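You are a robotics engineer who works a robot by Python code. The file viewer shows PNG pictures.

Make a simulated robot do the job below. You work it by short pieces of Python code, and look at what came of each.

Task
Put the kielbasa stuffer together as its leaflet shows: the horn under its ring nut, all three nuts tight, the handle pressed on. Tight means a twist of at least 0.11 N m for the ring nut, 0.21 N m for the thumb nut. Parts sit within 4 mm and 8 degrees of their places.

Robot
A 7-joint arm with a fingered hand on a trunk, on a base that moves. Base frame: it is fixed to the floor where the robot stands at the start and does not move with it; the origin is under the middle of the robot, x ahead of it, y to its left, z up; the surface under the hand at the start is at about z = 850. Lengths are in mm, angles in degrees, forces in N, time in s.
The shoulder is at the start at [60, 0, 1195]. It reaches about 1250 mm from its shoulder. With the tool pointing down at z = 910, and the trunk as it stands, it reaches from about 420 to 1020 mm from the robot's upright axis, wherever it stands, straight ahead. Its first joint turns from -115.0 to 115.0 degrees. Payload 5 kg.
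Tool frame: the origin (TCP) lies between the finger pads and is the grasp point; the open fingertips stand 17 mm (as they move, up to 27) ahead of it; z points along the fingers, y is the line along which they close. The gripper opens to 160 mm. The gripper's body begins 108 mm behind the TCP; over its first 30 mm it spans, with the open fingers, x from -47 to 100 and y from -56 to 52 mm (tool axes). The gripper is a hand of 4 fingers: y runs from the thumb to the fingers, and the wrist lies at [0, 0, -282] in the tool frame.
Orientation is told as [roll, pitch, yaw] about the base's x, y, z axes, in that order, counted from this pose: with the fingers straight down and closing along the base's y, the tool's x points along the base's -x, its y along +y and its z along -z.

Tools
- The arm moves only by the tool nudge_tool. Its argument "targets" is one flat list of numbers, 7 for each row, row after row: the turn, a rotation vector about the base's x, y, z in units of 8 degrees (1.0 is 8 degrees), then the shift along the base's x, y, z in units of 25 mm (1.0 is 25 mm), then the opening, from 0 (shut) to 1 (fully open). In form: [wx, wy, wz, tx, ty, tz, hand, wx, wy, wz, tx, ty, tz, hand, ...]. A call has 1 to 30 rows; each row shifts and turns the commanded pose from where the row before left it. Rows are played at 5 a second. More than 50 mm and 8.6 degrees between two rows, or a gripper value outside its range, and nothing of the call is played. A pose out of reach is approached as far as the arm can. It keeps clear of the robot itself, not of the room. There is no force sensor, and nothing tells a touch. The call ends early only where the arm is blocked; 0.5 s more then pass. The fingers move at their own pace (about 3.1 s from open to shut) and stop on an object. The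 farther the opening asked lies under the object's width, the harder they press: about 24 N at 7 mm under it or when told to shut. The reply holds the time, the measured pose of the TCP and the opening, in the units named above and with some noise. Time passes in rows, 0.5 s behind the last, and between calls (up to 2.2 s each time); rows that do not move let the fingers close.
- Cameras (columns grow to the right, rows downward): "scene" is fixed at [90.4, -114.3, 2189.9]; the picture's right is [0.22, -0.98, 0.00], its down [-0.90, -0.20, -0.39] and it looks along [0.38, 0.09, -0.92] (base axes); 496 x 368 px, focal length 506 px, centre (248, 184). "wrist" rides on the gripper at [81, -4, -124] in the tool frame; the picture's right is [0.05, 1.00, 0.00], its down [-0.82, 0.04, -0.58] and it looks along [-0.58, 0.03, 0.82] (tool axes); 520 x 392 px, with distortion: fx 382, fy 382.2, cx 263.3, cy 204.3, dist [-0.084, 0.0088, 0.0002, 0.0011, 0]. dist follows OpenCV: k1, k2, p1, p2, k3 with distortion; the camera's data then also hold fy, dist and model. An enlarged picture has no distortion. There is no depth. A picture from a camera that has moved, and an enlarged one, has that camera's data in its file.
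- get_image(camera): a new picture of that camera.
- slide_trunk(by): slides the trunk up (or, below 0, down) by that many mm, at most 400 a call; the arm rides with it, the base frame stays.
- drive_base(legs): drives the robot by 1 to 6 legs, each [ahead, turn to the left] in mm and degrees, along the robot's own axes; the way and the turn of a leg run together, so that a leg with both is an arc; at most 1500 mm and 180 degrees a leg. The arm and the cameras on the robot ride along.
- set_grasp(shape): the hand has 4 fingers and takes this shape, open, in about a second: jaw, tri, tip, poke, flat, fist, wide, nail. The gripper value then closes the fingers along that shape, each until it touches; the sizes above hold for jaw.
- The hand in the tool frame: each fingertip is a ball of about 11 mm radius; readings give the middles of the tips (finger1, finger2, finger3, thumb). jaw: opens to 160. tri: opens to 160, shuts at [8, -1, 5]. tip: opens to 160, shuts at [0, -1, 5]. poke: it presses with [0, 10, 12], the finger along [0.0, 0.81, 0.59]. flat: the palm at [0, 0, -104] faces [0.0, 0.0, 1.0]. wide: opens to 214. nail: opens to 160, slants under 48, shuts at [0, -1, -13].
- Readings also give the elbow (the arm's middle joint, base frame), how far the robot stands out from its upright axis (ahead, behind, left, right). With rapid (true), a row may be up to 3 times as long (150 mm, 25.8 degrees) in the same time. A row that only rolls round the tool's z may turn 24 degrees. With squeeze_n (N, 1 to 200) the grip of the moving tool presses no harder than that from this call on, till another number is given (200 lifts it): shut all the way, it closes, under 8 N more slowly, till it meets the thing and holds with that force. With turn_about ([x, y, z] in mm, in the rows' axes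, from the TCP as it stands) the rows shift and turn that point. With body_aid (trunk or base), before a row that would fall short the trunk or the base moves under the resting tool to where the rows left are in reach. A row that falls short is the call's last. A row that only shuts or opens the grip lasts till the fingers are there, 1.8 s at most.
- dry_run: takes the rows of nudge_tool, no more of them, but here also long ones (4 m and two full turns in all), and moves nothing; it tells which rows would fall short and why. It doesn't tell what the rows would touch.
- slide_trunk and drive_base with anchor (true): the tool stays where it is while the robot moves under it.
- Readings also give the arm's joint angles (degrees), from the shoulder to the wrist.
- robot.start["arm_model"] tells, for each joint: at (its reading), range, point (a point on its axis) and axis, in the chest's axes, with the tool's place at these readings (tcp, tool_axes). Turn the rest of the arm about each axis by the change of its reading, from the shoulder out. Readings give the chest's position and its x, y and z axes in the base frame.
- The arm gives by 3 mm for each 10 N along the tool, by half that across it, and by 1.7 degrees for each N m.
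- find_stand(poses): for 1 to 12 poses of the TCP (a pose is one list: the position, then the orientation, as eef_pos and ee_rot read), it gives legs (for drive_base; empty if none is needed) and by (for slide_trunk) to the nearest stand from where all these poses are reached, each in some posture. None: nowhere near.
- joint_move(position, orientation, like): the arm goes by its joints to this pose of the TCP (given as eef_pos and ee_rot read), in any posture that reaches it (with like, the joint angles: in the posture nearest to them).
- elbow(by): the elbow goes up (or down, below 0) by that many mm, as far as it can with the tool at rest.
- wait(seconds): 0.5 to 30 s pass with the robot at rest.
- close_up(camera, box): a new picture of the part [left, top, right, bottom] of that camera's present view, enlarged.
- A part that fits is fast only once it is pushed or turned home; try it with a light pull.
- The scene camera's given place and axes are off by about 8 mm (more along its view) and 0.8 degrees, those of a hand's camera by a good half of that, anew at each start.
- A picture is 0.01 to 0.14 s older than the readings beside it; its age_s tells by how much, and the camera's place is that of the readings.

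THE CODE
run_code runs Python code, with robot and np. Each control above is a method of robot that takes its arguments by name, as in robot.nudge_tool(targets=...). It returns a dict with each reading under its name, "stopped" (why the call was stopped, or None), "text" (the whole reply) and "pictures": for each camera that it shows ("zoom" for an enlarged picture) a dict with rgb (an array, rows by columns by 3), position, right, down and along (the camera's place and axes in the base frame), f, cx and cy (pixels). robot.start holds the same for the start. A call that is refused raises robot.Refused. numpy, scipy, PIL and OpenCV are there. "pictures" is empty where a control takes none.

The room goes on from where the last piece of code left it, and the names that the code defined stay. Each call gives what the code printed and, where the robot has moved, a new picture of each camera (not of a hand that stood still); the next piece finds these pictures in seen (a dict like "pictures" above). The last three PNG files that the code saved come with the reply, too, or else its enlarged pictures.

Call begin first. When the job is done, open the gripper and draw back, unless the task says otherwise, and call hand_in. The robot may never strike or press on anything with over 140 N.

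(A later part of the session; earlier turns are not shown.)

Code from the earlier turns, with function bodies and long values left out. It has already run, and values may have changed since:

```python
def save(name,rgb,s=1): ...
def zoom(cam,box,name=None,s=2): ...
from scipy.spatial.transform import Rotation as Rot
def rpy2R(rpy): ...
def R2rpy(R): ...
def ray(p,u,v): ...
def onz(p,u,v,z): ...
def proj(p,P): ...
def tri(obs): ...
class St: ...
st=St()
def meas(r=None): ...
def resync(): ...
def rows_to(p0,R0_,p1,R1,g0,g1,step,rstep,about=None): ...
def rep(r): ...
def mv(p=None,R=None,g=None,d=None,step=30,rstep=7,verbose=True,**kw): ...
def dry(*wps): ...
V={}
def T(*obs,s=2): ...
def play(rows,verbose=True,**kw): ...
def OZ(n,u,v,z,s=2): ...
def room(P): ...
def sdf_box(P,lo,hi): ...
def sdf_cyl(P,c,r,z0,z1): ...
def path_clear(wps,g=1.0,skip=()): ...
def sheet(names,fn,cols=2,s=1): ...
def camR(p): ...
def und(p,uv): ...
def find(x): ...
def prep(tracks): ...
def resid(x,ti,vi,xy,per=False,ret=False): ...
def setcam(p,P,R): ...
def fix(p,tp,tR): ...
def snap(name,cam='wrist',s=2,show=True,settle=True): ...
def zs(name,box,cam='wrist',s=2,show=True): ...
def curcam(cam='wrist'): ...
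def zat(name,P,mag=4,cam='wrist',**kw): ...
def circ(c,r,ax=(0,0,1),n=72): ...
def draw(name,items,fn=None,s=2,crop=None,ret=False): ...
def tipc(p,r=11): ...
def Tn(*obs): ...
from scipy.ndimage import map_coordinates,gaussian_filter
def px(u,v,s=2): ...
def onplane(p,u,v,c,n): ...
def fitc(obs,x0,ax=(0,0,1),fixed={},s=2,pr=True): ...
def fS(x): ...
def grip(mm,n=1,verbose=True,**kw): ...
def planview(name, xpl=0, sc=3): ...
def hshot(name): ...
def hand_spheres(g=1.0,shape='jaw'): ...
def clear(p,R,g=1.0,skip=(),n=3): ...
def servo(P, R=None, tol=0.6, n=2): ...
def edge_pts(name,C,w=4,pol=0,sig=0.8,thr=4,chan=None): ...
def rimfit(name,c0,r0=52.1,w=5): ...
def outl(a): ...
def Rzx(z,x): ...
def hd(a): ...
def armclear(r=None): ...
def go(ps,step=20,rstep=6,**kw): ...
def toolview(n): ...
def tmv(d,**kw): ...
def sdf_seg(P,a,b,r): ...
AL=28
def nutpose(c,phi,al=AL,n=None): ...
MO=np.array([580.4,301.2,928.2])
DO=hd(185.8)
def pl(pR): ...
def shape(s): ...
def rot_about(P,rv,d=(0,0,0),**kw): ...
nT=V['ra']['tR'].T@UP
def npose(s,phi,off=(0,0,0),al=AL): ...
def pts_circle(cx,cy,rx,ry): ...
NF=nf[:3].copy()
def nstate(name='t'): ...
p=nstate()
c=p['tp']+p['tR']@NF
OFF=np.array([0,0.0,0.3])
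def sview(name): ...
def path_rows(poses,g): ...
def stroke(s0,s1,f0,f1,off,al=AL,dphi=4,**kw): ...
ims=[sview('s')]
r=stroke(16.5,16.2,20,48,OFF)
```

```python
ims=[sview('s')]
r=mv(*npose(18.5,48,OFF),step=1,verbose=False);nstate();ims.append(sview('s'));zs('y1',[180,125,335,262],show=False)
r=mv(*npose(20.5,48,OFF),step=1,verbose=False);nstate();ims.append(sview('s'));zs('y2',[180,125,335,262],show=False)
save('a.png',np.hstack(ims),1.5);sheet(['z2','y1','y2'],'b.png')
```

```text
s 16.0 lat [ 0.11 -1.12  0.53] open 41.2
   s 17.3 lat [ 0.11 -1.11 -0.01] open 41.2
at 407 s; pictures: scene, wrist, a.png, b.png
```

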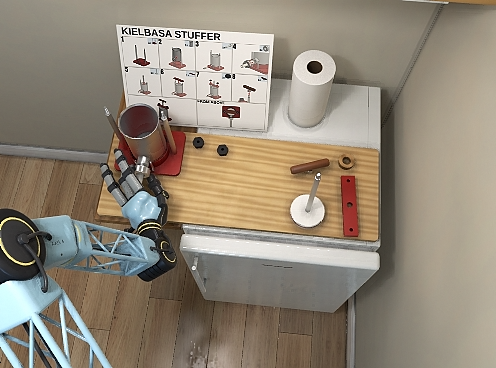

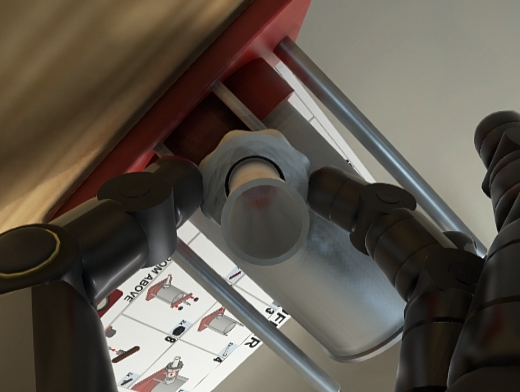

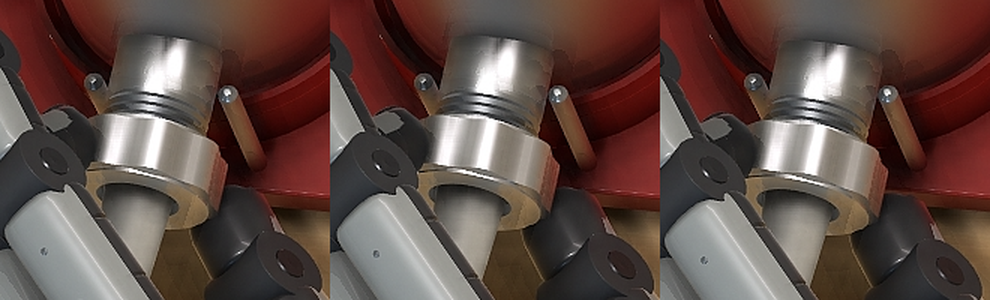

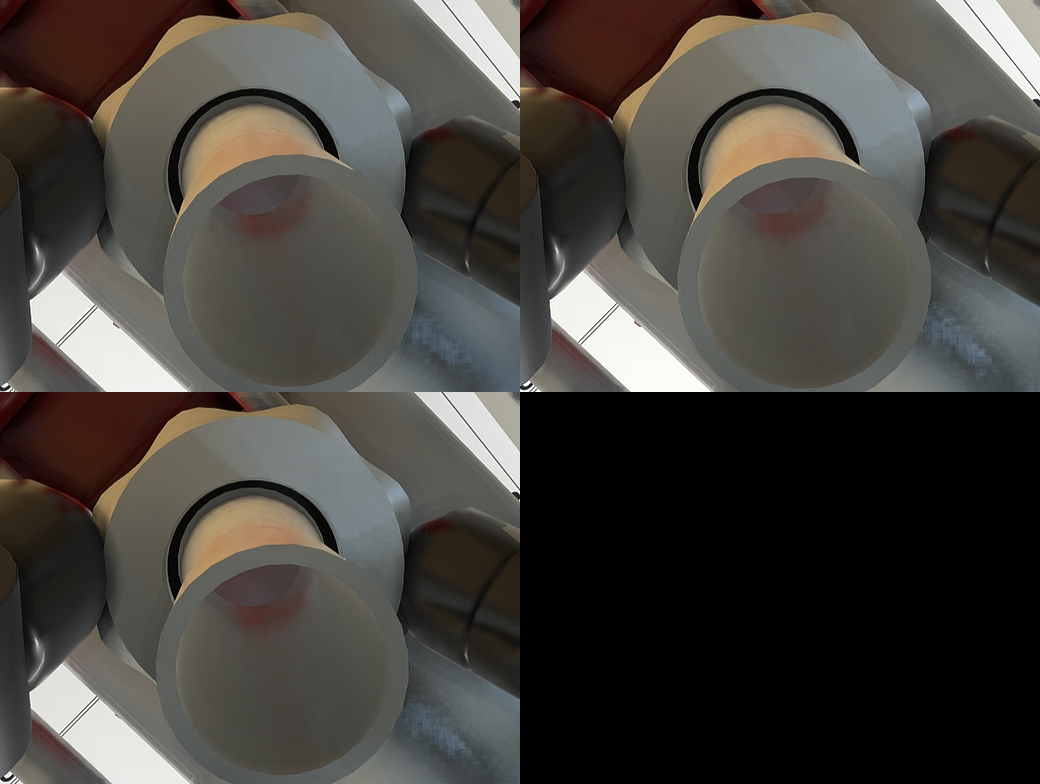

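```python
def lobe_angle(name,c,n,xref,N=8,r0=23.3,ra=1.4,arc=(-62,62),sr=2.0):
    # angle of the hollow nearest to the pinch line; tool-frame view; also refines the centre
    p=V[toolview(name)];im=p['rgb'].astype(float);G=0
    for k in range(3):
        g=gaussian_filter(im[...,k],1.0);gy,gx=np.gradient(g);G=G+np.stack([gx*gx,gx*gy,gy*gy])
    n=np.array(n)/np.linalg.norm(n);a=np.array(xref)-n*(n@xref);a/=np.linalg.norm(a);b=np.cross(n,a)
    th=np.radians(np.arange(arc[0],arc[1]+.1,1.5));best=[]
    for da in np.arange(-180/N,180/N,1.0):
        rr=r0-ra*np.cos(N*(th+np.radians(da)-np.pi/2));bs=(0,0,0)
        for dx in np.arange(-sr,sr+.01,.25):
            for dy in np.arange(-sr,sr+.01,.5):
                P=c+dx*a+dy*b+rr[:,None]*(np.cos(th)[:,None]*a+np.sin(th)[:,None]*b);uv=proj(p,P)
                t=np.gradient(uv,axis=0);t/=np.linalg.norm(t,axis=1)[:,None];nx,ny=t[:,1],-t[:,0]
                iu=np.clip(np.round(uv[:,0]).astype(int),0,519);iv=np.clip(np.round(uv[:,1]).astype(int),0,391)
                s=np.sqrt(np.sqrt(np.maximum(G[0][iv,iu]*nx*nx+2*G[1][iv,iu]*nx*ny+G[2][iv,iu]*ny*ny,0))).mean()
                if s>bs[0]: bs=(s,dx,dy)
        best.append((bs[0],da,bs[1],bs[2]))
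    return max(best)
for n_ in ['z0','z1','z2','y2']: print(n_,np.round(lobe_angle(n_,NF-nT*3,nT,np.array([1.,0,0])),2))
SN=17.0;LOG=[];BOX=[180,115,335,232]
def ring_stroke(k,f0=3,f1=48,force=10,deep=4,under=36):
    global SN
    g=54/160
    play([[0,0,0,0,0,0,g]]*2,False)
    stroke(SN-deep,SN-deep,st.phi,f0,OFF,dphi=7.5,verbose=False)
    play([[0,0,0,0,0,0,under/160]]*3,False,squeeze_n=force)
    o0=st.last['opening'];zs('ka',BOX,show=False)
    ds=3*(f1-f0)/360
    r=stroke(SN-deep,SN-deep-ds,f0,f1,OFF,dphi=5,verbose=False);st.phi=f1;SN-=ds
    zs('k%d'%k,BOX,show=False);V['ka%d'%k]=V['ka']
    a0=lobe_angle('ka',NF+nT*(deep-3),nT,np.array([1.,0,0]));a1=lobe_angle('k%d'%k,NF+nT*(deep-3),nT,np.array([1.,0,0]))
    print(k,'SN %.1f'%SN,'open',o0,r['opening'],'before',np.round(a0,2),'after',np.round(a1,2),r['stopped'])
    LOG.append(sview('s'))
    return a1[1]-a0[1],r
r=mv(*npose(18,48,OFF),step=1,verbose=False);st.phi=48
for k in range(4):
    d,r=ring_stroke(k)
    if r['stopped'] or abs(d)>6: break
sheet(['ka0','k0','ka3','k3'],'b.png');save('a.png',np.hstack(LOG[-4:]),1.5)
```

```text
z0 [ 5.09 -3.5   0.   -1.  ]
z1 [ 5.07 -3.5   0.25 -0.5 ]
z2 [ 4.65 -3.5   0.25 -0.5 ]
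y2 [ 4.69 -4.5   0.25 -0.5 ]
0 SN 16.6 open 43.2 42.7 before [ 4.6  -3.5   0.75 -0.5 ] after [ 4.09 -4.5   1.25 -0.5 ] None
1 SN 16.2 open 41.0 40.9 before [ 4.46 -4.5  -0.25 -2.  ] after [ 3.99 -5.5   0.25 -1.5 ] None
2 SN 15.9 open 43.0 42.2 before [ 4.35 -5.5  -0.25 -2.  ] after [ 3.81 -4.5   0.5  -1.  ] None
3 SN 15.5 open 42.1 42.1 before [ 4.38 -4.5   0.   -2.  ] after [ 4.04 -5.5   0.5  -1.5 ] None
at 438 s; pictures: scene, wrist, b.png, a.png
```

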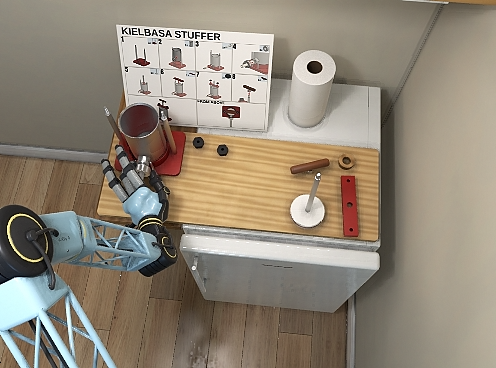

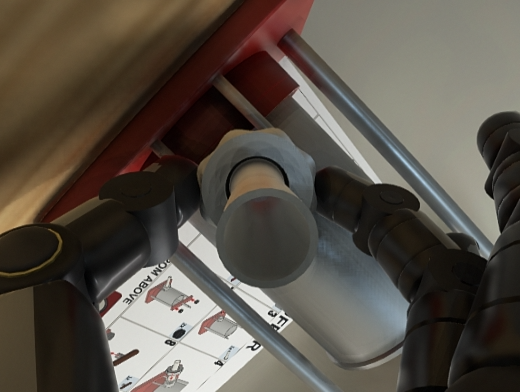

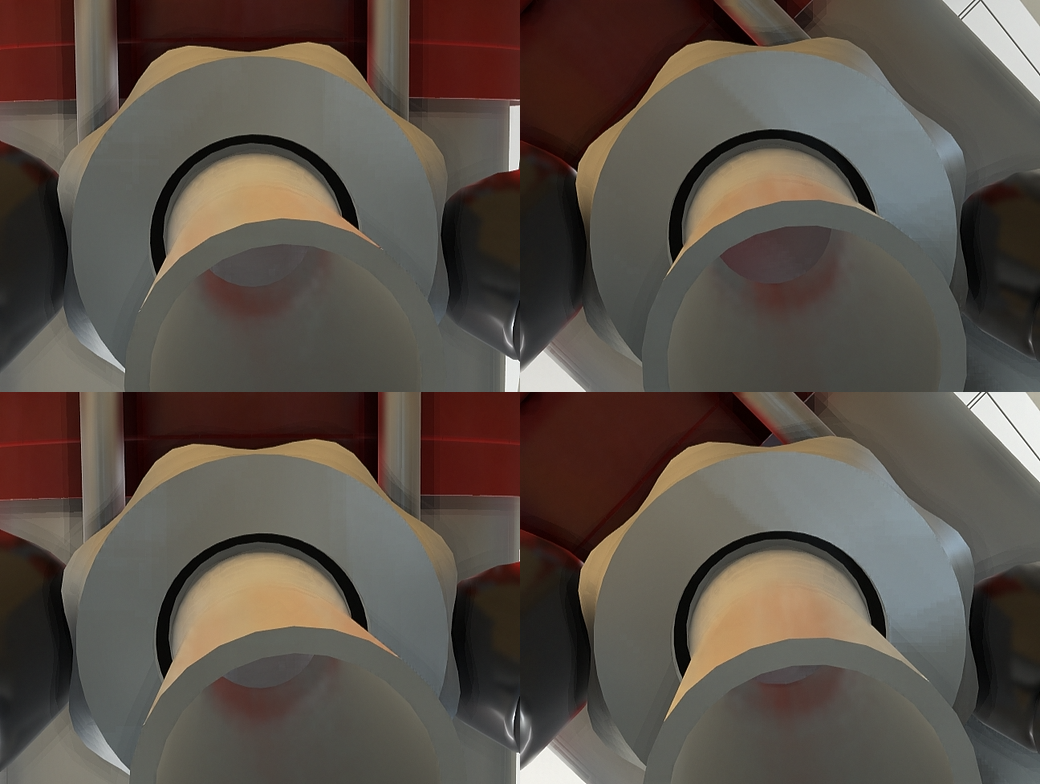

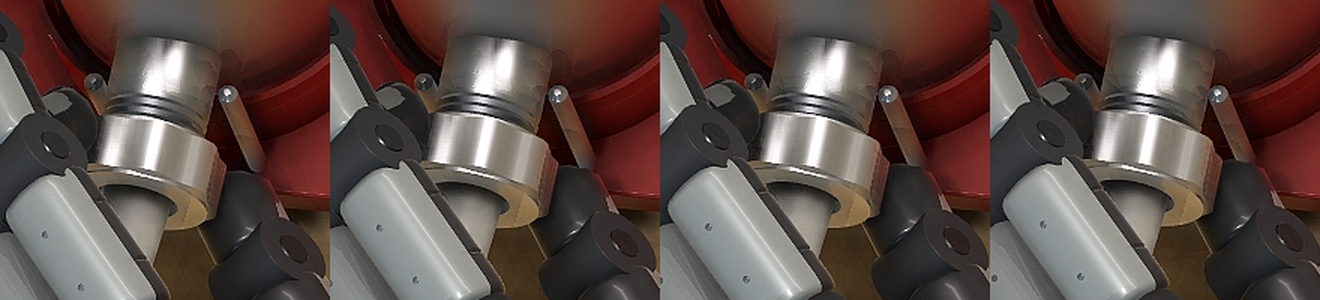

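```python
KN=4
def ring_stroke(f0=3,f1=48,force=10,deep=3,under=36):
    global SN,KN
    k=KN;KN+=1;g=54/160
    play([[0,0,0,0,0,0,g]]*2,False)
    r=stroke(SN-deep,SN-deep,st.phi,f0,OFF,dphi=7.5,verbose=False);st.phi=f0
    if r['stopped']: return 99,r
    play([[0,0,0,0,0,0,under/160]]*3,False,squeeze_n=force)
    o0=st.last['opening'];zs('ka%d'%k,BOX,show=False);A=[lobe_angle('ka%d'%k,NF+nT*(deep-3),nT,np.array([1.,0,0]))]
    O=[o0]
    for j,fa in enumerate((f0+(f1-f0)/3,f0+2*(f1-f0)/3,f1)):
        ds=3*(fa-st.phi)/360
        r=stroke(SN-deep,SN-deep-ds,st.phi,fa,OFF,dphi=5,verbose=False);st.phi=fa;SN-=ds
        zs('k%d_%d'%(k,j),BOX,show=False);A.append(lobe_angle('k%d_%d'%(k,j),NF+nT*(deep-3),nT,np.array([1.,0,0])));O.append(r['opening'])
        if abs(A[-1][1]-A[0][1])>5 or r['stopped']: break
    print(k,'SN %.1f'%SN,'phi',st.phi,'open',O,'angles',[float(a[1]) for a in A],'ctr',np.round(A[-1][2:],1),r['stopped'])
    LOG.append(sview('s'))
    return A[-1][1]-A[0][1],r
for k in range(8):
    d,r=ring_stroke()
    if r['stopped'] or abs(d)>5: break
k=KN-1
sheet(['ka%d'%k]+['k%d_%d'%(k,j) for j in range(3)],'b.png');save('a.png',np.hstack([LOG[0]]+LOG[-5::2]),1.5)
```

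```text
4 SN 15.1 phi 48 open [43.1, 43.4, 43.4, 42.9] angles [-6.5, -6.5, -6.5, -6.5] ctr [ 2. -1.] None
5 SN 14.8 phi 48 open [43.3, 42.8, 42.7, 42.5] angles [-8.5, -8.5, -7.5, -8.5] ctr [ 1.  -1.5] None
6 SN 14.4 phi 48 open [43.8, 43.6, 43.5, 43.2] angles [-8.5, -9.5, -10.5, -10.5] ctr [ 1.2 -1. ] None
7 SN 14.0 phi 48 open [42.0, 41.8, 41.8, 41.4] angles [-9.5, -10.5, -8.5, -10.5] ctr [ 0. -1.] None
8 SN 13.6 phi 48 open [43.8, 43.7, 43.7, 43.7] angles [-10.5, -11.5, -11.5, -12.5] ctr [ 0.5 -1. ] None
9 SN 13.2 phi 48 open [42.2, 41.4, 41.2, 41.1] angles [-12.5, -12.5, -11.5, -12.5] ctr [-0.2 -1.5] None
10 SN 12.9 phi 48 open [42.8, 42.5, 42.4, 42.4] angles [-12.5, -13.5, -14.5, -14.5] ctr [ 1.  -1.5] None
11 SN 12.5 phi 48 open [42.6, 42.8, 43.0, 43.0] angles [-14.5, -14.5, -14.5, -14.5] ctr [ 0.2 -1. ] None
at 505 s; pictures: scene, wrist, b.png, a.png
```

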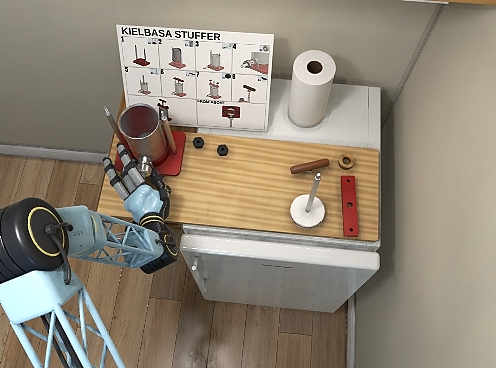

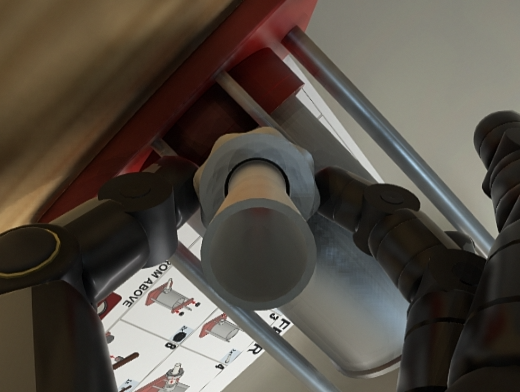

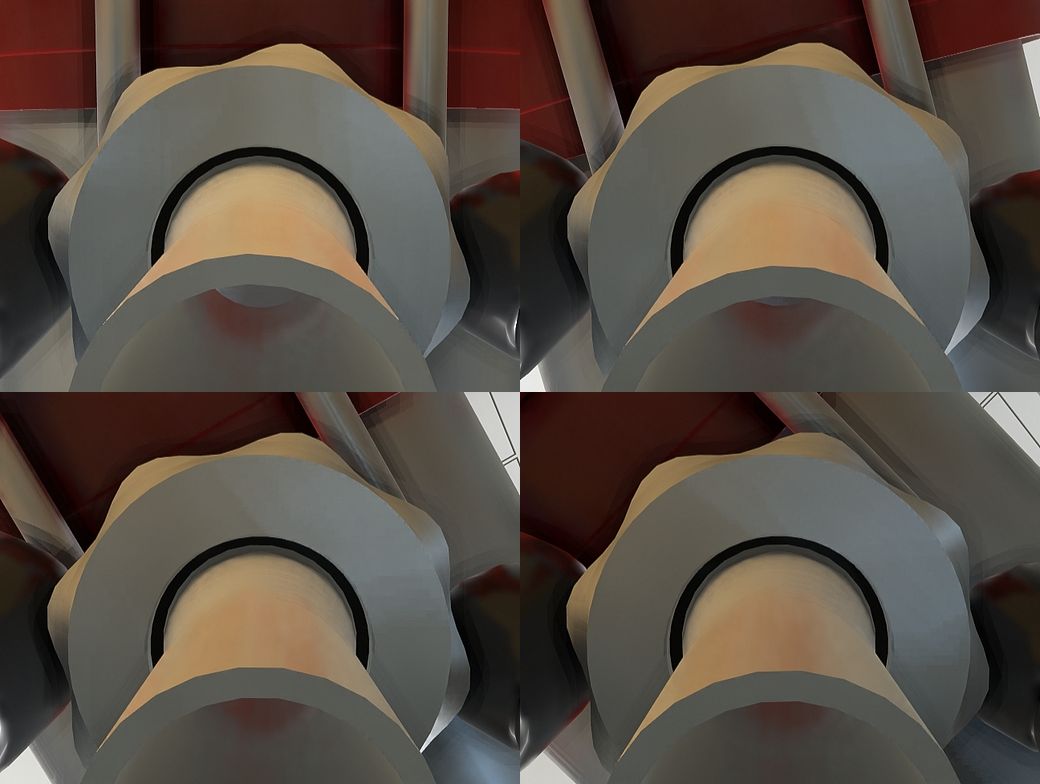

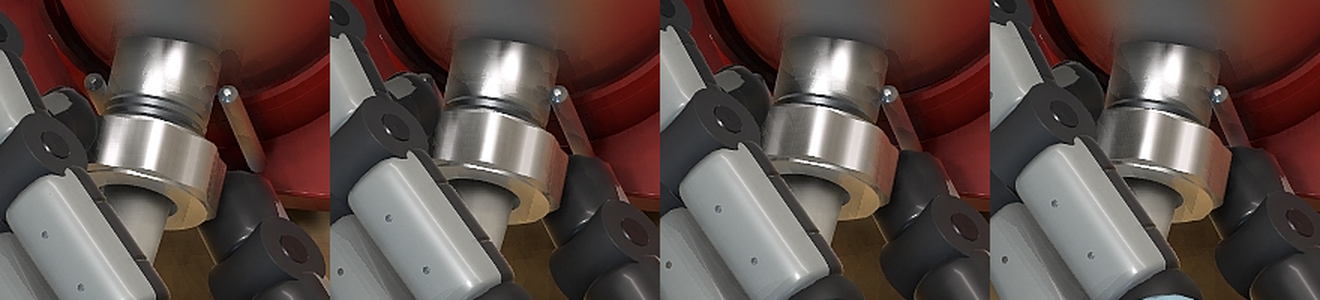

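```python
def facefit(name,c0,rad=12.61,arc=(-100,100),w=6):
    n=toolview(name);x=np.r_[c0,rad]
    a=np.array([1.,0,0]);a=a-nT*(nT@a);a/=np.linalg.norm(a);b=np.cross(nT,a)
    for ww in (w,2.5):
        th=np.radians(np.arange(arc[0],arc[1],4.))[:,None];C=x[:3]+rad*(np.cos(th)*a+np.sin(th)*b)
        pts=edge_pts(n,C,ww,pol=1,thr=3);x=fitc([(n,pts)],x,ax=nT,fixed={3:rad},s=1,pr=False)
    return x[:3]
play([[0,0,0,0,0,0,54/160]]*2,False)
r=stroke(SN-3,SN+3,48,5,OFF,dphi=6);st.phi=5
p=snap('t');zs('z0',BOX)
zat('s',MO+DO*5,6,'scene')
```

```text
t=508.7 pos [574.6 297.7 931.1] rot [  9.7 -61.3  -3. ] open 54.1 | err [ 9.35 -3.24 -0.26] [-0.39  0.32 -0.24] | stop None
at 509 s; pictures: scene, wrist, t.png, z0.png, s.png
```

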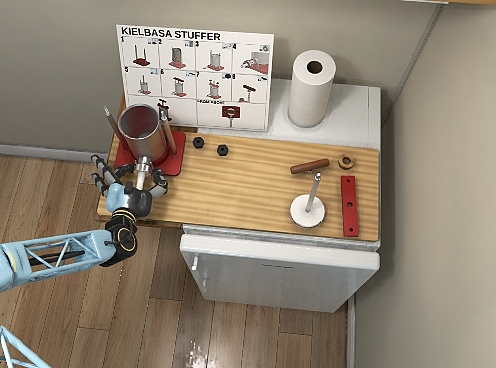

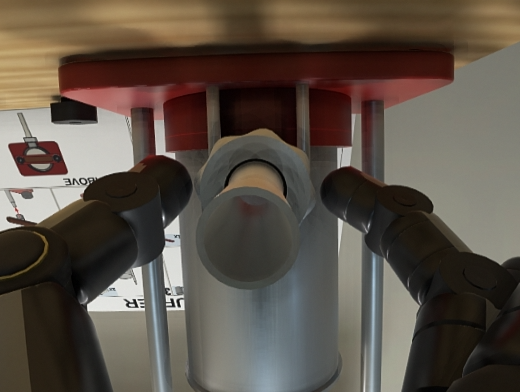

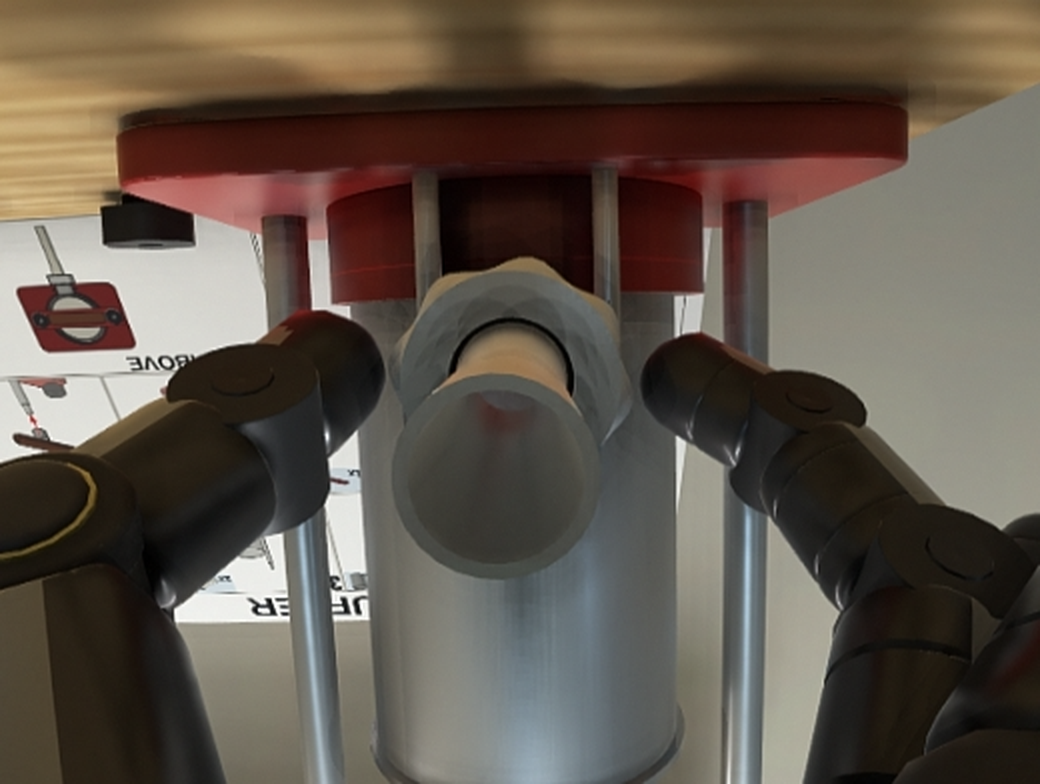

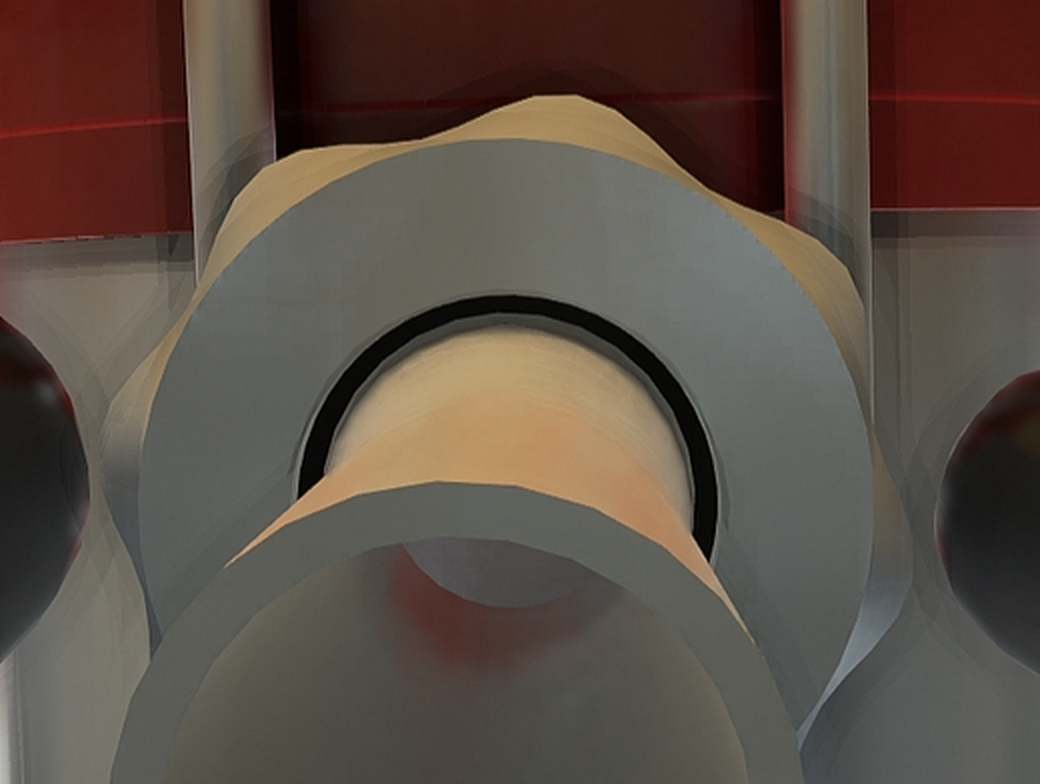

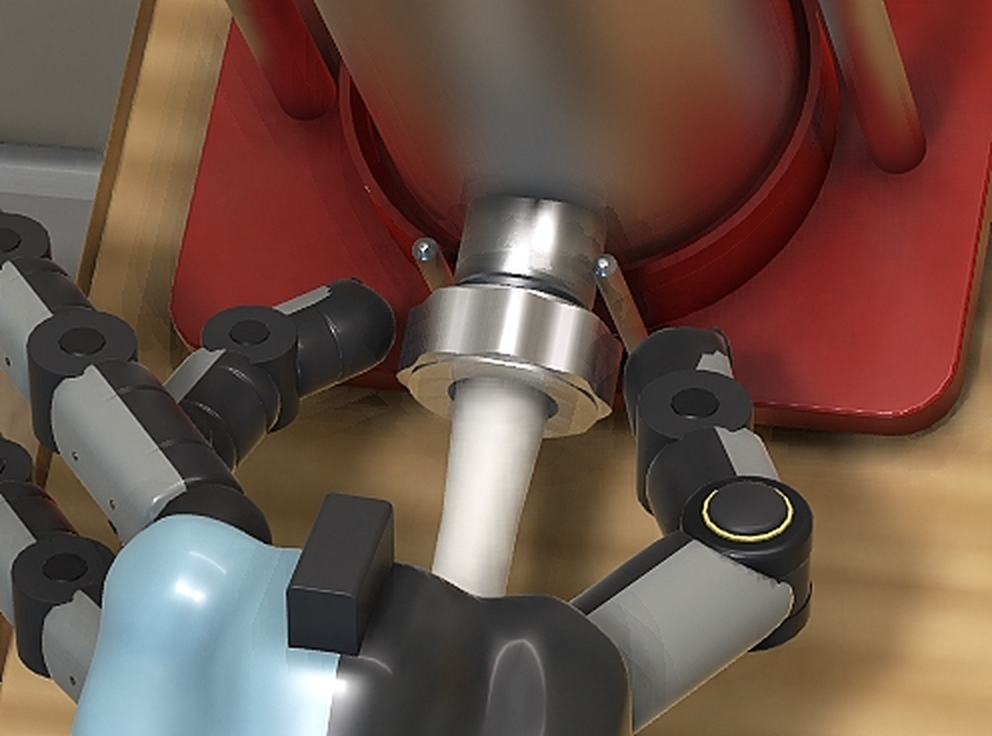

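```python
print(st.last['text'])
n=toolview('z0')
f=fitc([(n,[(139,505),(874,505),(505,139),(245,245),(765,245),(160,630),(850,635)])],[2,-1,0,21.6],ax=nT,fixed={3:21.45})
f0=fitc([(toolview('rb'),[(202,413),(798,410),(500,110),(500,709)])],[2,-1,0,21.6],ax=nT,fixed={0:NF[0]})
c=p['tp']+p['tR']@f[:3]-MO;print('face s',c@DO,'lat',c-DO*(c@DO))
print(T(('s',503,397),('z0',506,505)))
```

```text
clock: 509.2
eef_pos: [574.0, 296.7, 930.8]
ee_rot: [9.7, -61.3, -3.1]
opening: 54.1
shape: tip
fingertips: [[29.8, 125.1, -15.2], [-0.3, 36.7, 6.3], [-30.2, 122.1, -11.7], [0.2, -39.3, 4.3]]
joint angles: [-66.2, 56.5, -40.7, 124.0, 12.1, -42.1, -49.3]
elbow: [94.7, 383.2, 1442.9]
trunk travel left (down, up): [-551.0, 439.0]
robot x, y, heading: [-168.8, 1.1, -0.6]
stands out: [771.0, 310.0, 480.0, 350.0]
chest position: [-169.6, 1.6, 1194.8]
chest axes: [[1.0, -0.0048, -0.0001], [0.0048, 1.0, -0.0003], [0.0001, 0.0003, 1.0]]
[ 4.8  -0.86 -5.25 21.45] rms 0.04
[ 2.61 -1.39  1.02 21.29] rms 0.08
face s 13.982068425867759 lat [ 0.37 -3.63  0.42]
(array([568.78, 296.64, 928.49]), [0.42, 0.42])
at 509 s; pictures: none, as the robot has not moved
```

```python
MO=np.array([580.3,300.8,928.3]);DO=hd(186.5);OFF=np.zeros(3);SN=12.0
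def anchor():
    p=snap('_',show=False,settle=False);e=p['tp']-st.p;er=Rot.from_matrix(p['tR']@st.R.T).as_rotvec(degrees=True)
    st.p=st.p+e*(1.0 if np.linalg.norm(e)>3 else 0.6);st.R=Rot.from_rotvec(er*0.6,degrees=True).as_matrix()@st.R;return e
XR=np.array([1.,0,0])
def ring_stroke(f0=3,f1=48,force=10,deep=4,under=36,off=None):
    global SN,KN
    off=OFF if off is None else off
    k=KN;KN+=1;g=54/160
    play([[0,0,0,0,0,0,g]]*2,False)
    if abs(st.phi-f0)>0.5:
        r=stroke(SN-deep,SN-deep,st.phi,f0,off,dphi=7.5,verbose=False);st.phi=f0
        if r['stopped']: return 99,r
    e=anchor();mv(*npose(SN-deep,f0,off),step=4,verbose=False)
    play([[0,0,0,0,0,0,under/160]]*3,False,squeeze_n=force)
    o0=st.last['opening'];zs('ka%d'%k,BOX,show=False);A=[lobe_angle('ka%d'%k,NF+nT*(deep-3),nT,XR)]
    O=[o0];nseg=int(np.ceil((f1-f0)/16))
    for j in range(nseg):
        fa=f0+(f1-f0)*(j+1)/nseg;ds=3*(fa-st.phi)/360
        r=stroke(SN-deep,SN-deep-ds,st.phi,fa,off,dphi=5,verbose=False);st.phi=fa;SN-=ds
        zs('k%d_%d'%(k,j),BOX,show=False);A.append(lobe_angle('k%d_%d'%(k,j),NF+nT*(deep-3),nT,XR));O.append(r['opening'])
        d=(A[-1][1]-A[0][1]+22.5)%45-22.5
        if abs(d)>4.5 or r['stopped']: break
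    print(k,'SN %.1f'%SN,'phi %.0f'%st.phi,'drift',e,'open',O,'angles',[float(a[1]) for a in A],'ctr',np.round(A[-1][2:],1),r['stopped'])
    LOG.append(sview('s'));st.lastang=A[-1][1]
    return d,r
print(lobe_angle('z0',f[:3]-nT*3,nT,XR))
d,r=ring_stroke(f0=-7,f1=48,off=np.array([0.2,-1.7,0]))
k=KN-1;sheet(['ka%d'%k]+['k%d_%d'%(k,j) for j in range(3)],'b.png');save('a.png',np.hstack(LOG[-2:]),2)
```

```text
(np.float64(4.417227468619541), np.float64(-15.5), np.float64(-0.25), np.float64(0.0))
12 SN 11.5 phi 48 drift [ 7.51 -3.31 -0.76] open [43.4, 43.0, 42.5, 42.8, 42.7] angles [-3.5, -2.5, -1.5, -2.5, -1.5] ctr [0. 0.] None
at 517 s; pictures: scene, wrist, b.png, a.png
```

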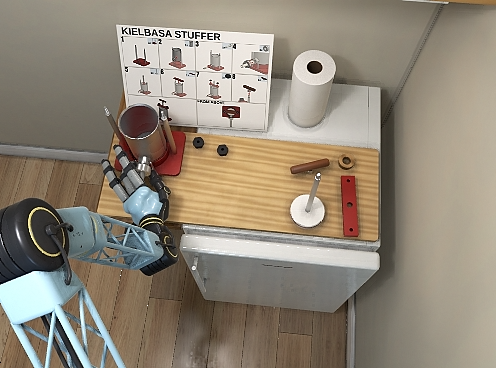

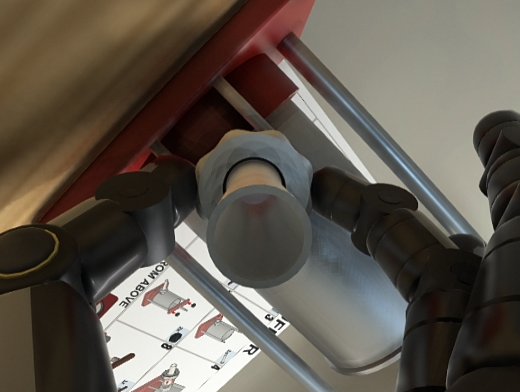

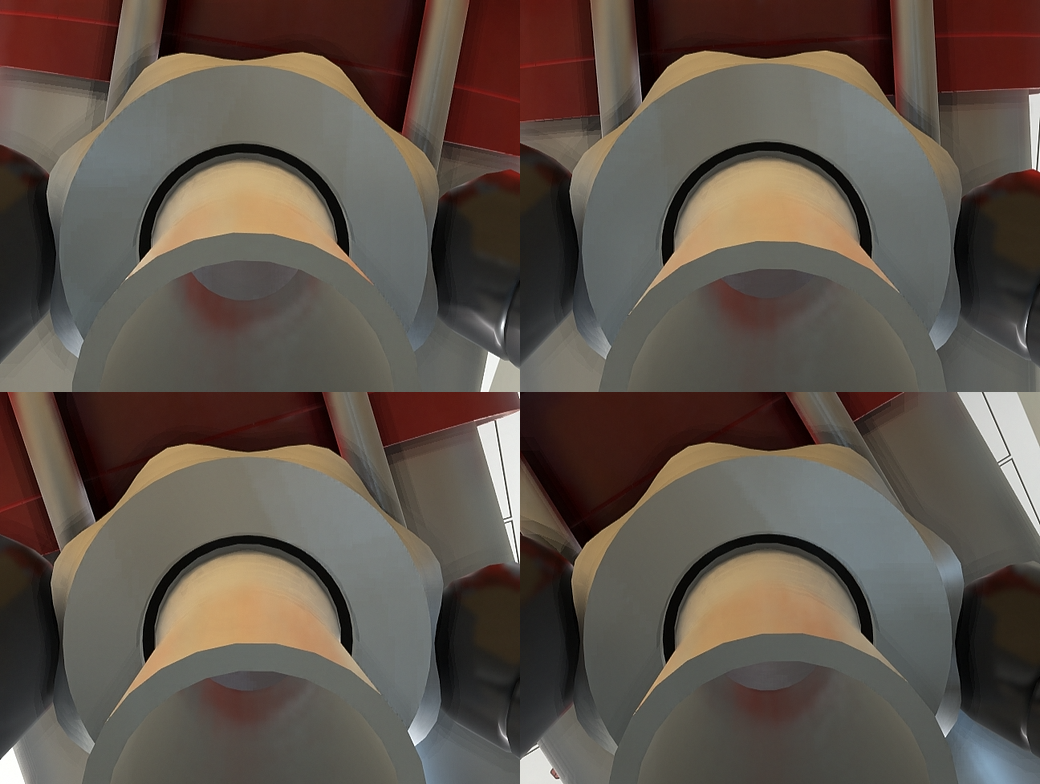

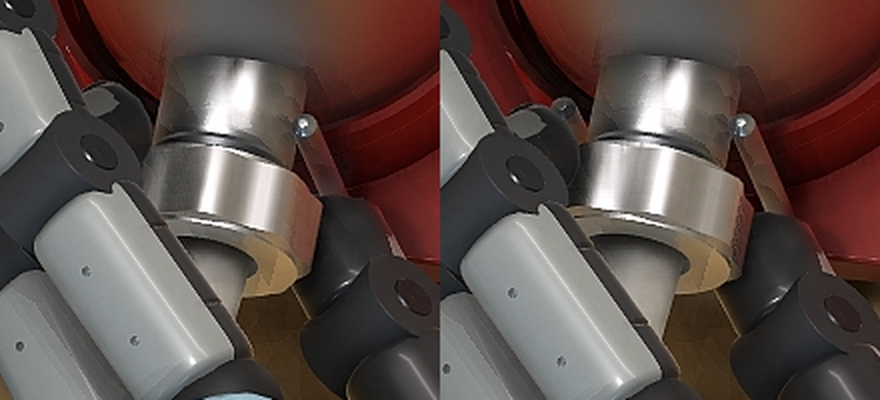

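```python
OFF=np.array([0.1,-0.7,0])
for k in range(9):
    f0=float(np.clip(3+st.lastang+3.5,-7,10))
    d,r=ring_stroke(f0=f0)
    if r['stopped'] or abs(d)>4.5: break
k=KN-1
sheet(['ka%d'%k]+['k%d_%d'%(k,j) for j in range(3)],'b.png');save('a.png',np.hstack(LOG[-7::2]),1.5)
```

```text
13 SN 11.2 phi 48 drift [0.59 1.44 0.45] open [42.8, 42.7, 42.4, 42.4] angles [-4.5, -4.5, -4.5, -4.5] ctr [ 0.2 -0.5] None
14 SN 10.8 phi 48 drift [ 1.9   0.54 -0.76] open [43.6, 43.6, 43.6, 43.6] angles [-4.5, -3.5, -3.5, -3.5] ctr [ 1. -1.] None
15 SN 10.4 phi 48 drift [1.85 0.06 0.44] open [42.4, 41.9, 41.9, 41.8] angles [-3.5, -4.5, -4.5, -4.5] ctr [ 0. -1.] None
16 SN 10.0 phi 48 drift [ 0.75 -0.69 -0.14] open [43.3, 43.2, 43.2, 43.2] angles [-2.5, -3.5, -2.5, -2.5] ctr [ 0.8 -1. ] None
17 SN 9.7 phi 48 drift [ 1.45 -1.87  0.56] open [41.2, 41.9, 41.9, 41.9] angles [-4.5, -4.5, -5.5, -5.5] ctr [ 0.5 -1. ] None
18 SN 9.3 phi 48 drift [ 1.16  0.22 -0.39] open [42.3, 42.3, 42.4, 42.4] angles [-2.5, -2.5, -2.5, -1.5] ctr [ 0.  -0.5] None
19 SN 8.9 phi 48 drift [0.54 0.21 0.55] open [42.1, 41.6, 41.5, 41.3] angles [-4.5, -4.5, -5.5, -5.5] ctr [ 0.5 -0.5] None
20 SN 8.5 phi 48 drift [ 0.25  1.12 -0.26] open [42.1, 42.1, 42.1, 41.7] angles [-2.5, -2.5, -2.5, -1.5] ctr [ 0. -1.] None
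21 SN 8.2 phi 48 drift [ 2.31 -0.52  0.09] open [43.0, 43.2, 43.2, 43.2] angles [-4.5, -4.5, -5.5, -5.5] ctr [ 0.8 -1. ] None
at 601 s; pictures: scene, wrist, b.png, a.png
```

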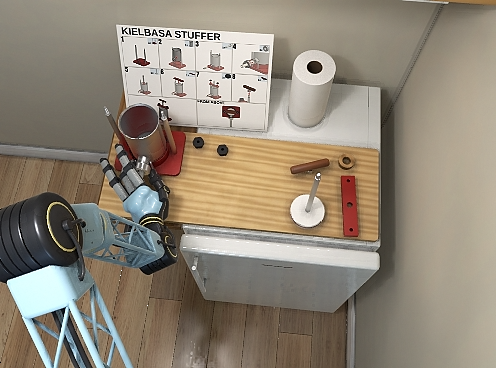

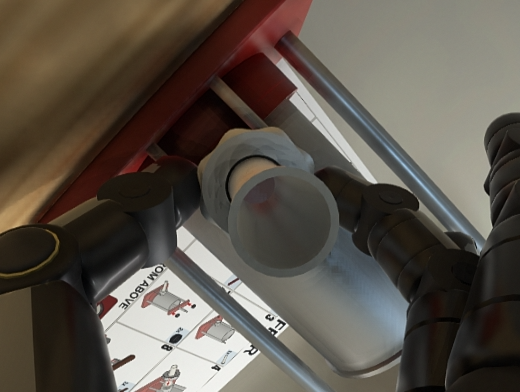

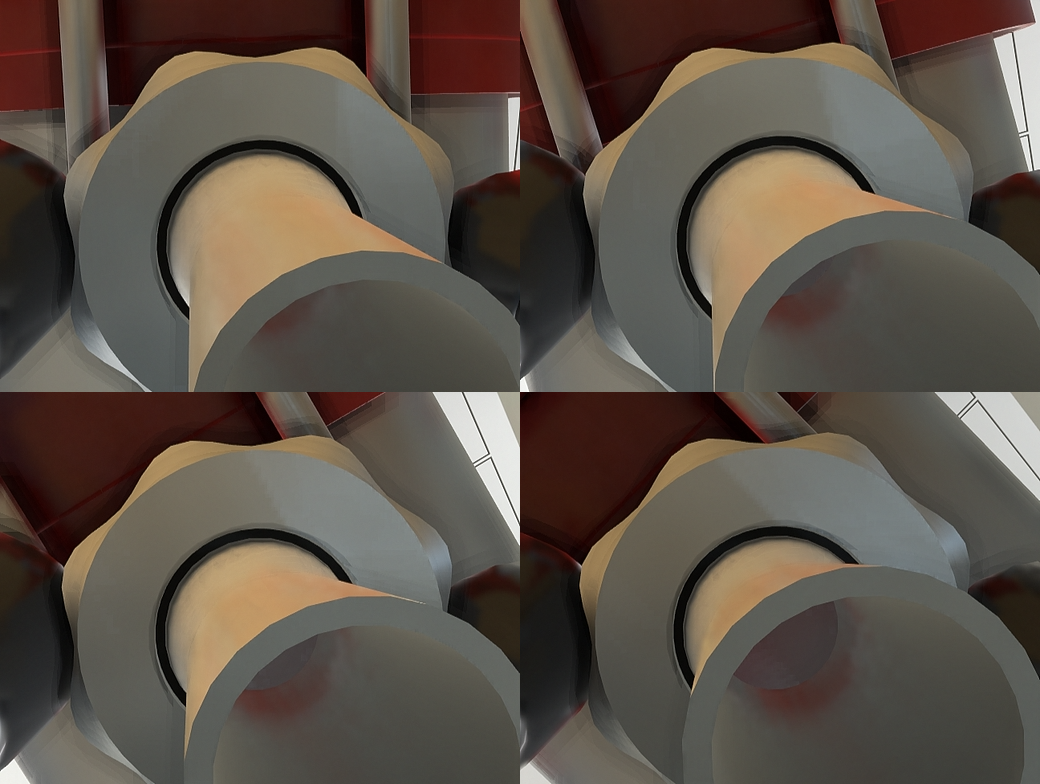

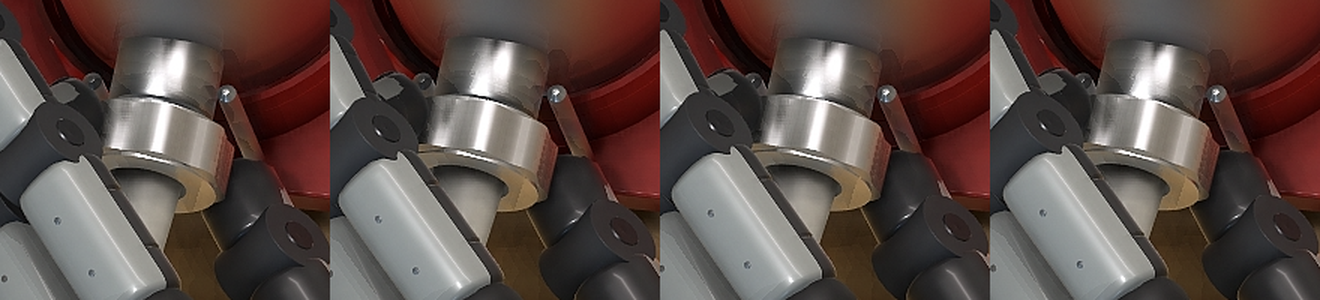

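```python
OFF=np.array([0.1,-1.2,0])
for k in range(9):
    f0=float(np.clip(3+st.lastang+3.5,-7,10))
    d,r=ring_stroke(f0=f0)
    if r['stopped'] or abs(d)>4.5: break
k=KN-1
sheet(['ka%d'%k]+['k%d_%d'%(k,j) for j in range(3)],'b.png');save('a.png',np.hstack(LOG[-4:]),1.5)
```

```text
22 SN 7.9 phi 32 drift [0.25 1.14 1.01] open [42.9, 43.1, 42.7] angles [-3.5, -3.5, -8.5] ctr [ 2. -2.] None
at 609 s; pictures: scene, wrist, b.png, a.png
```

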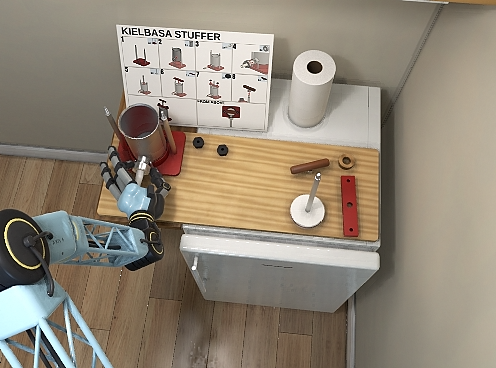

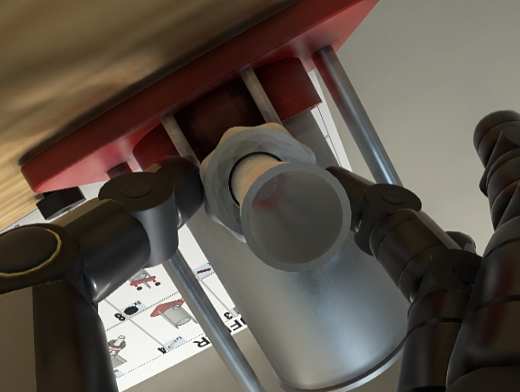

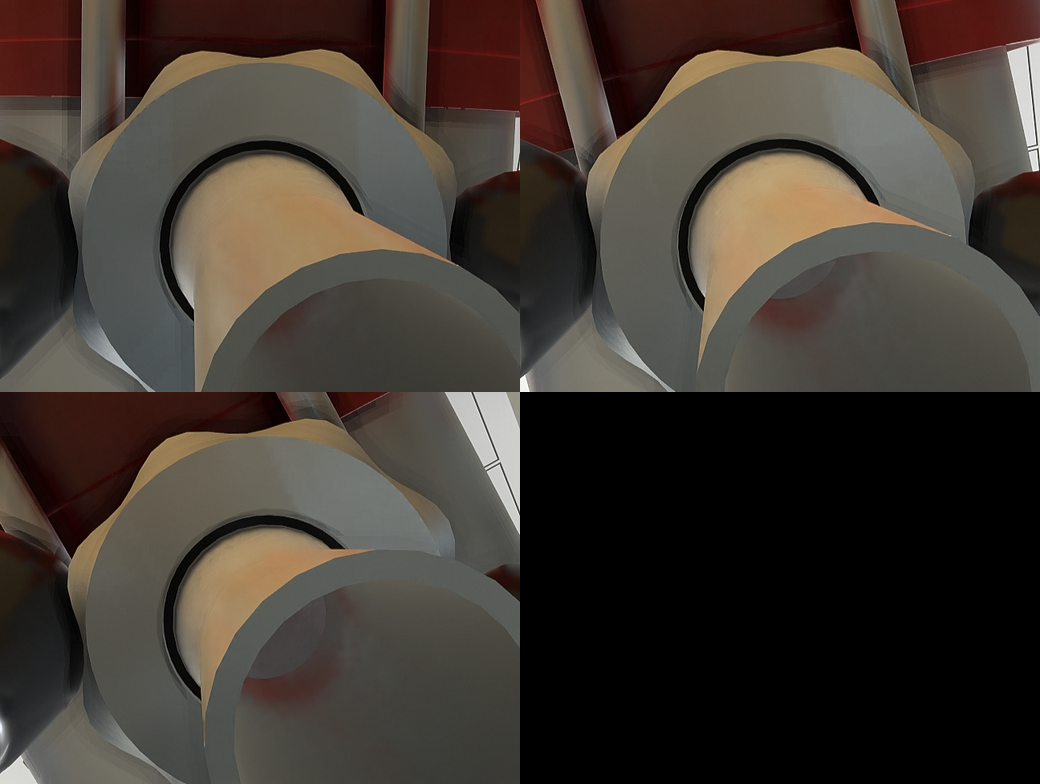

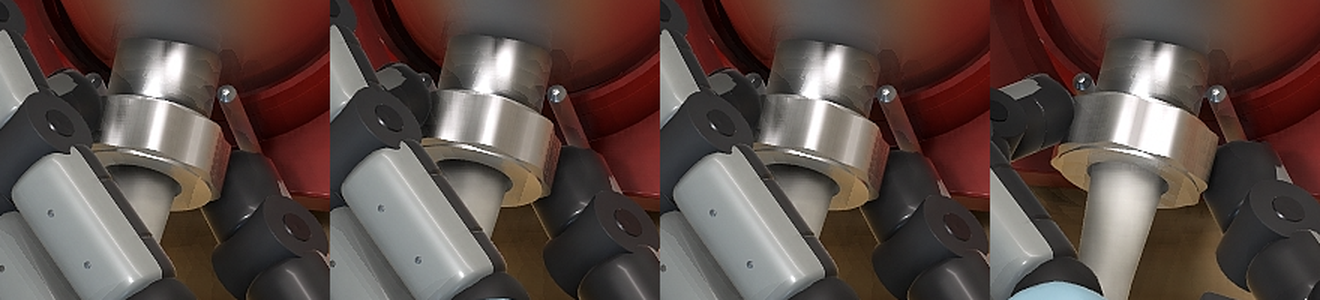

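```python
def rimpos(name):
    p=zat(name,[660,310,1053],5,'scene',show=False);return p
play([[0,0,0,0,0,0,54/160]]*2,False);snap('t',show=False)
zs('z0',BOX,show=False);a=lobe_angle('z0',NF+nT*1,nT,XR);print('free angle',a, 'world',st.phi+a[1]+3.5)
rimpos('r0')
f0=st.phi+a[1]+3.5
if f0>25: f0=f0
r=stroke(SN-4,SN-4,st.phi,f0,OFF,verbose=False);st.phi=f0
print(anchor());mv(*npose(SN-4,f0,OFF),step=4,verbose=False)
play([[0,0,0,0,0,0,34/160]]*3,False,squeeze_n=16)
ims=[V['r0']['rgb']];nm=[]
for j in range(4):
    if j: r=stroke(SN-4,SN-4,st.phi,st.phi+3,OFF,dphi=1.5,verbose=False);st.phi+=3
    snap('_',show=False);zs('q%d'%j,BOX,show=False);a=lobe_angle('q%d'%j,NF+nT*1,nT,XR,sr=3)
    print('phi %.1f'%st.phi,'nut world %.1f'%(st.phi+a[1]+3.5),np.round(a,2),st.last['opening'],st.last['fingertips'][1],st.last['fingertips'][3]);nm.append('q%d'%j)
    if j in(0,2,3): ims.append(rimpos('r1')['rgb'])
sheet(nm,'b.png');save('a.png',np.vstack([np.hstack(ims[:2]),np.hstack(ims[2:])]))
```

```text
free angle (np.float64(4.045323084560731), np.float64(-9.5), np.float64(1.5), np.float64(-2.0)) world 26.33333333333333
[ 1.32  0.78 -0.35]
phi 26.3 nut world 26.3 [ 4.33 -3.5   1.5  -2.  ] 42.5 [-0.2, 31.7, 5.3] [-0.6, -32.7, 3.7]
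phi 29.3 nut world 27.3 [ 4.2  -5.5   1.75 -2.  ] 42.5 [-0.2, 31.7, 5.3] [-0.6, -32.7, 3.7]
phi 32.3 nut world 29.3 [ 4.16 -6.5   2.25 -2.5 ] 42.3 [-0.2, 31.7, 5.3] [-0.7, -32.3, 3.9]
phi 35.3 nut world 31.3 [ 4.11 -7.5   3.   -2.  ] 41.9 [-0.2, 31.7, 5.3] [-0.7, -32.3, 3.9]
at 618 s; pictures: scene, wrist, b.png, a.png
```

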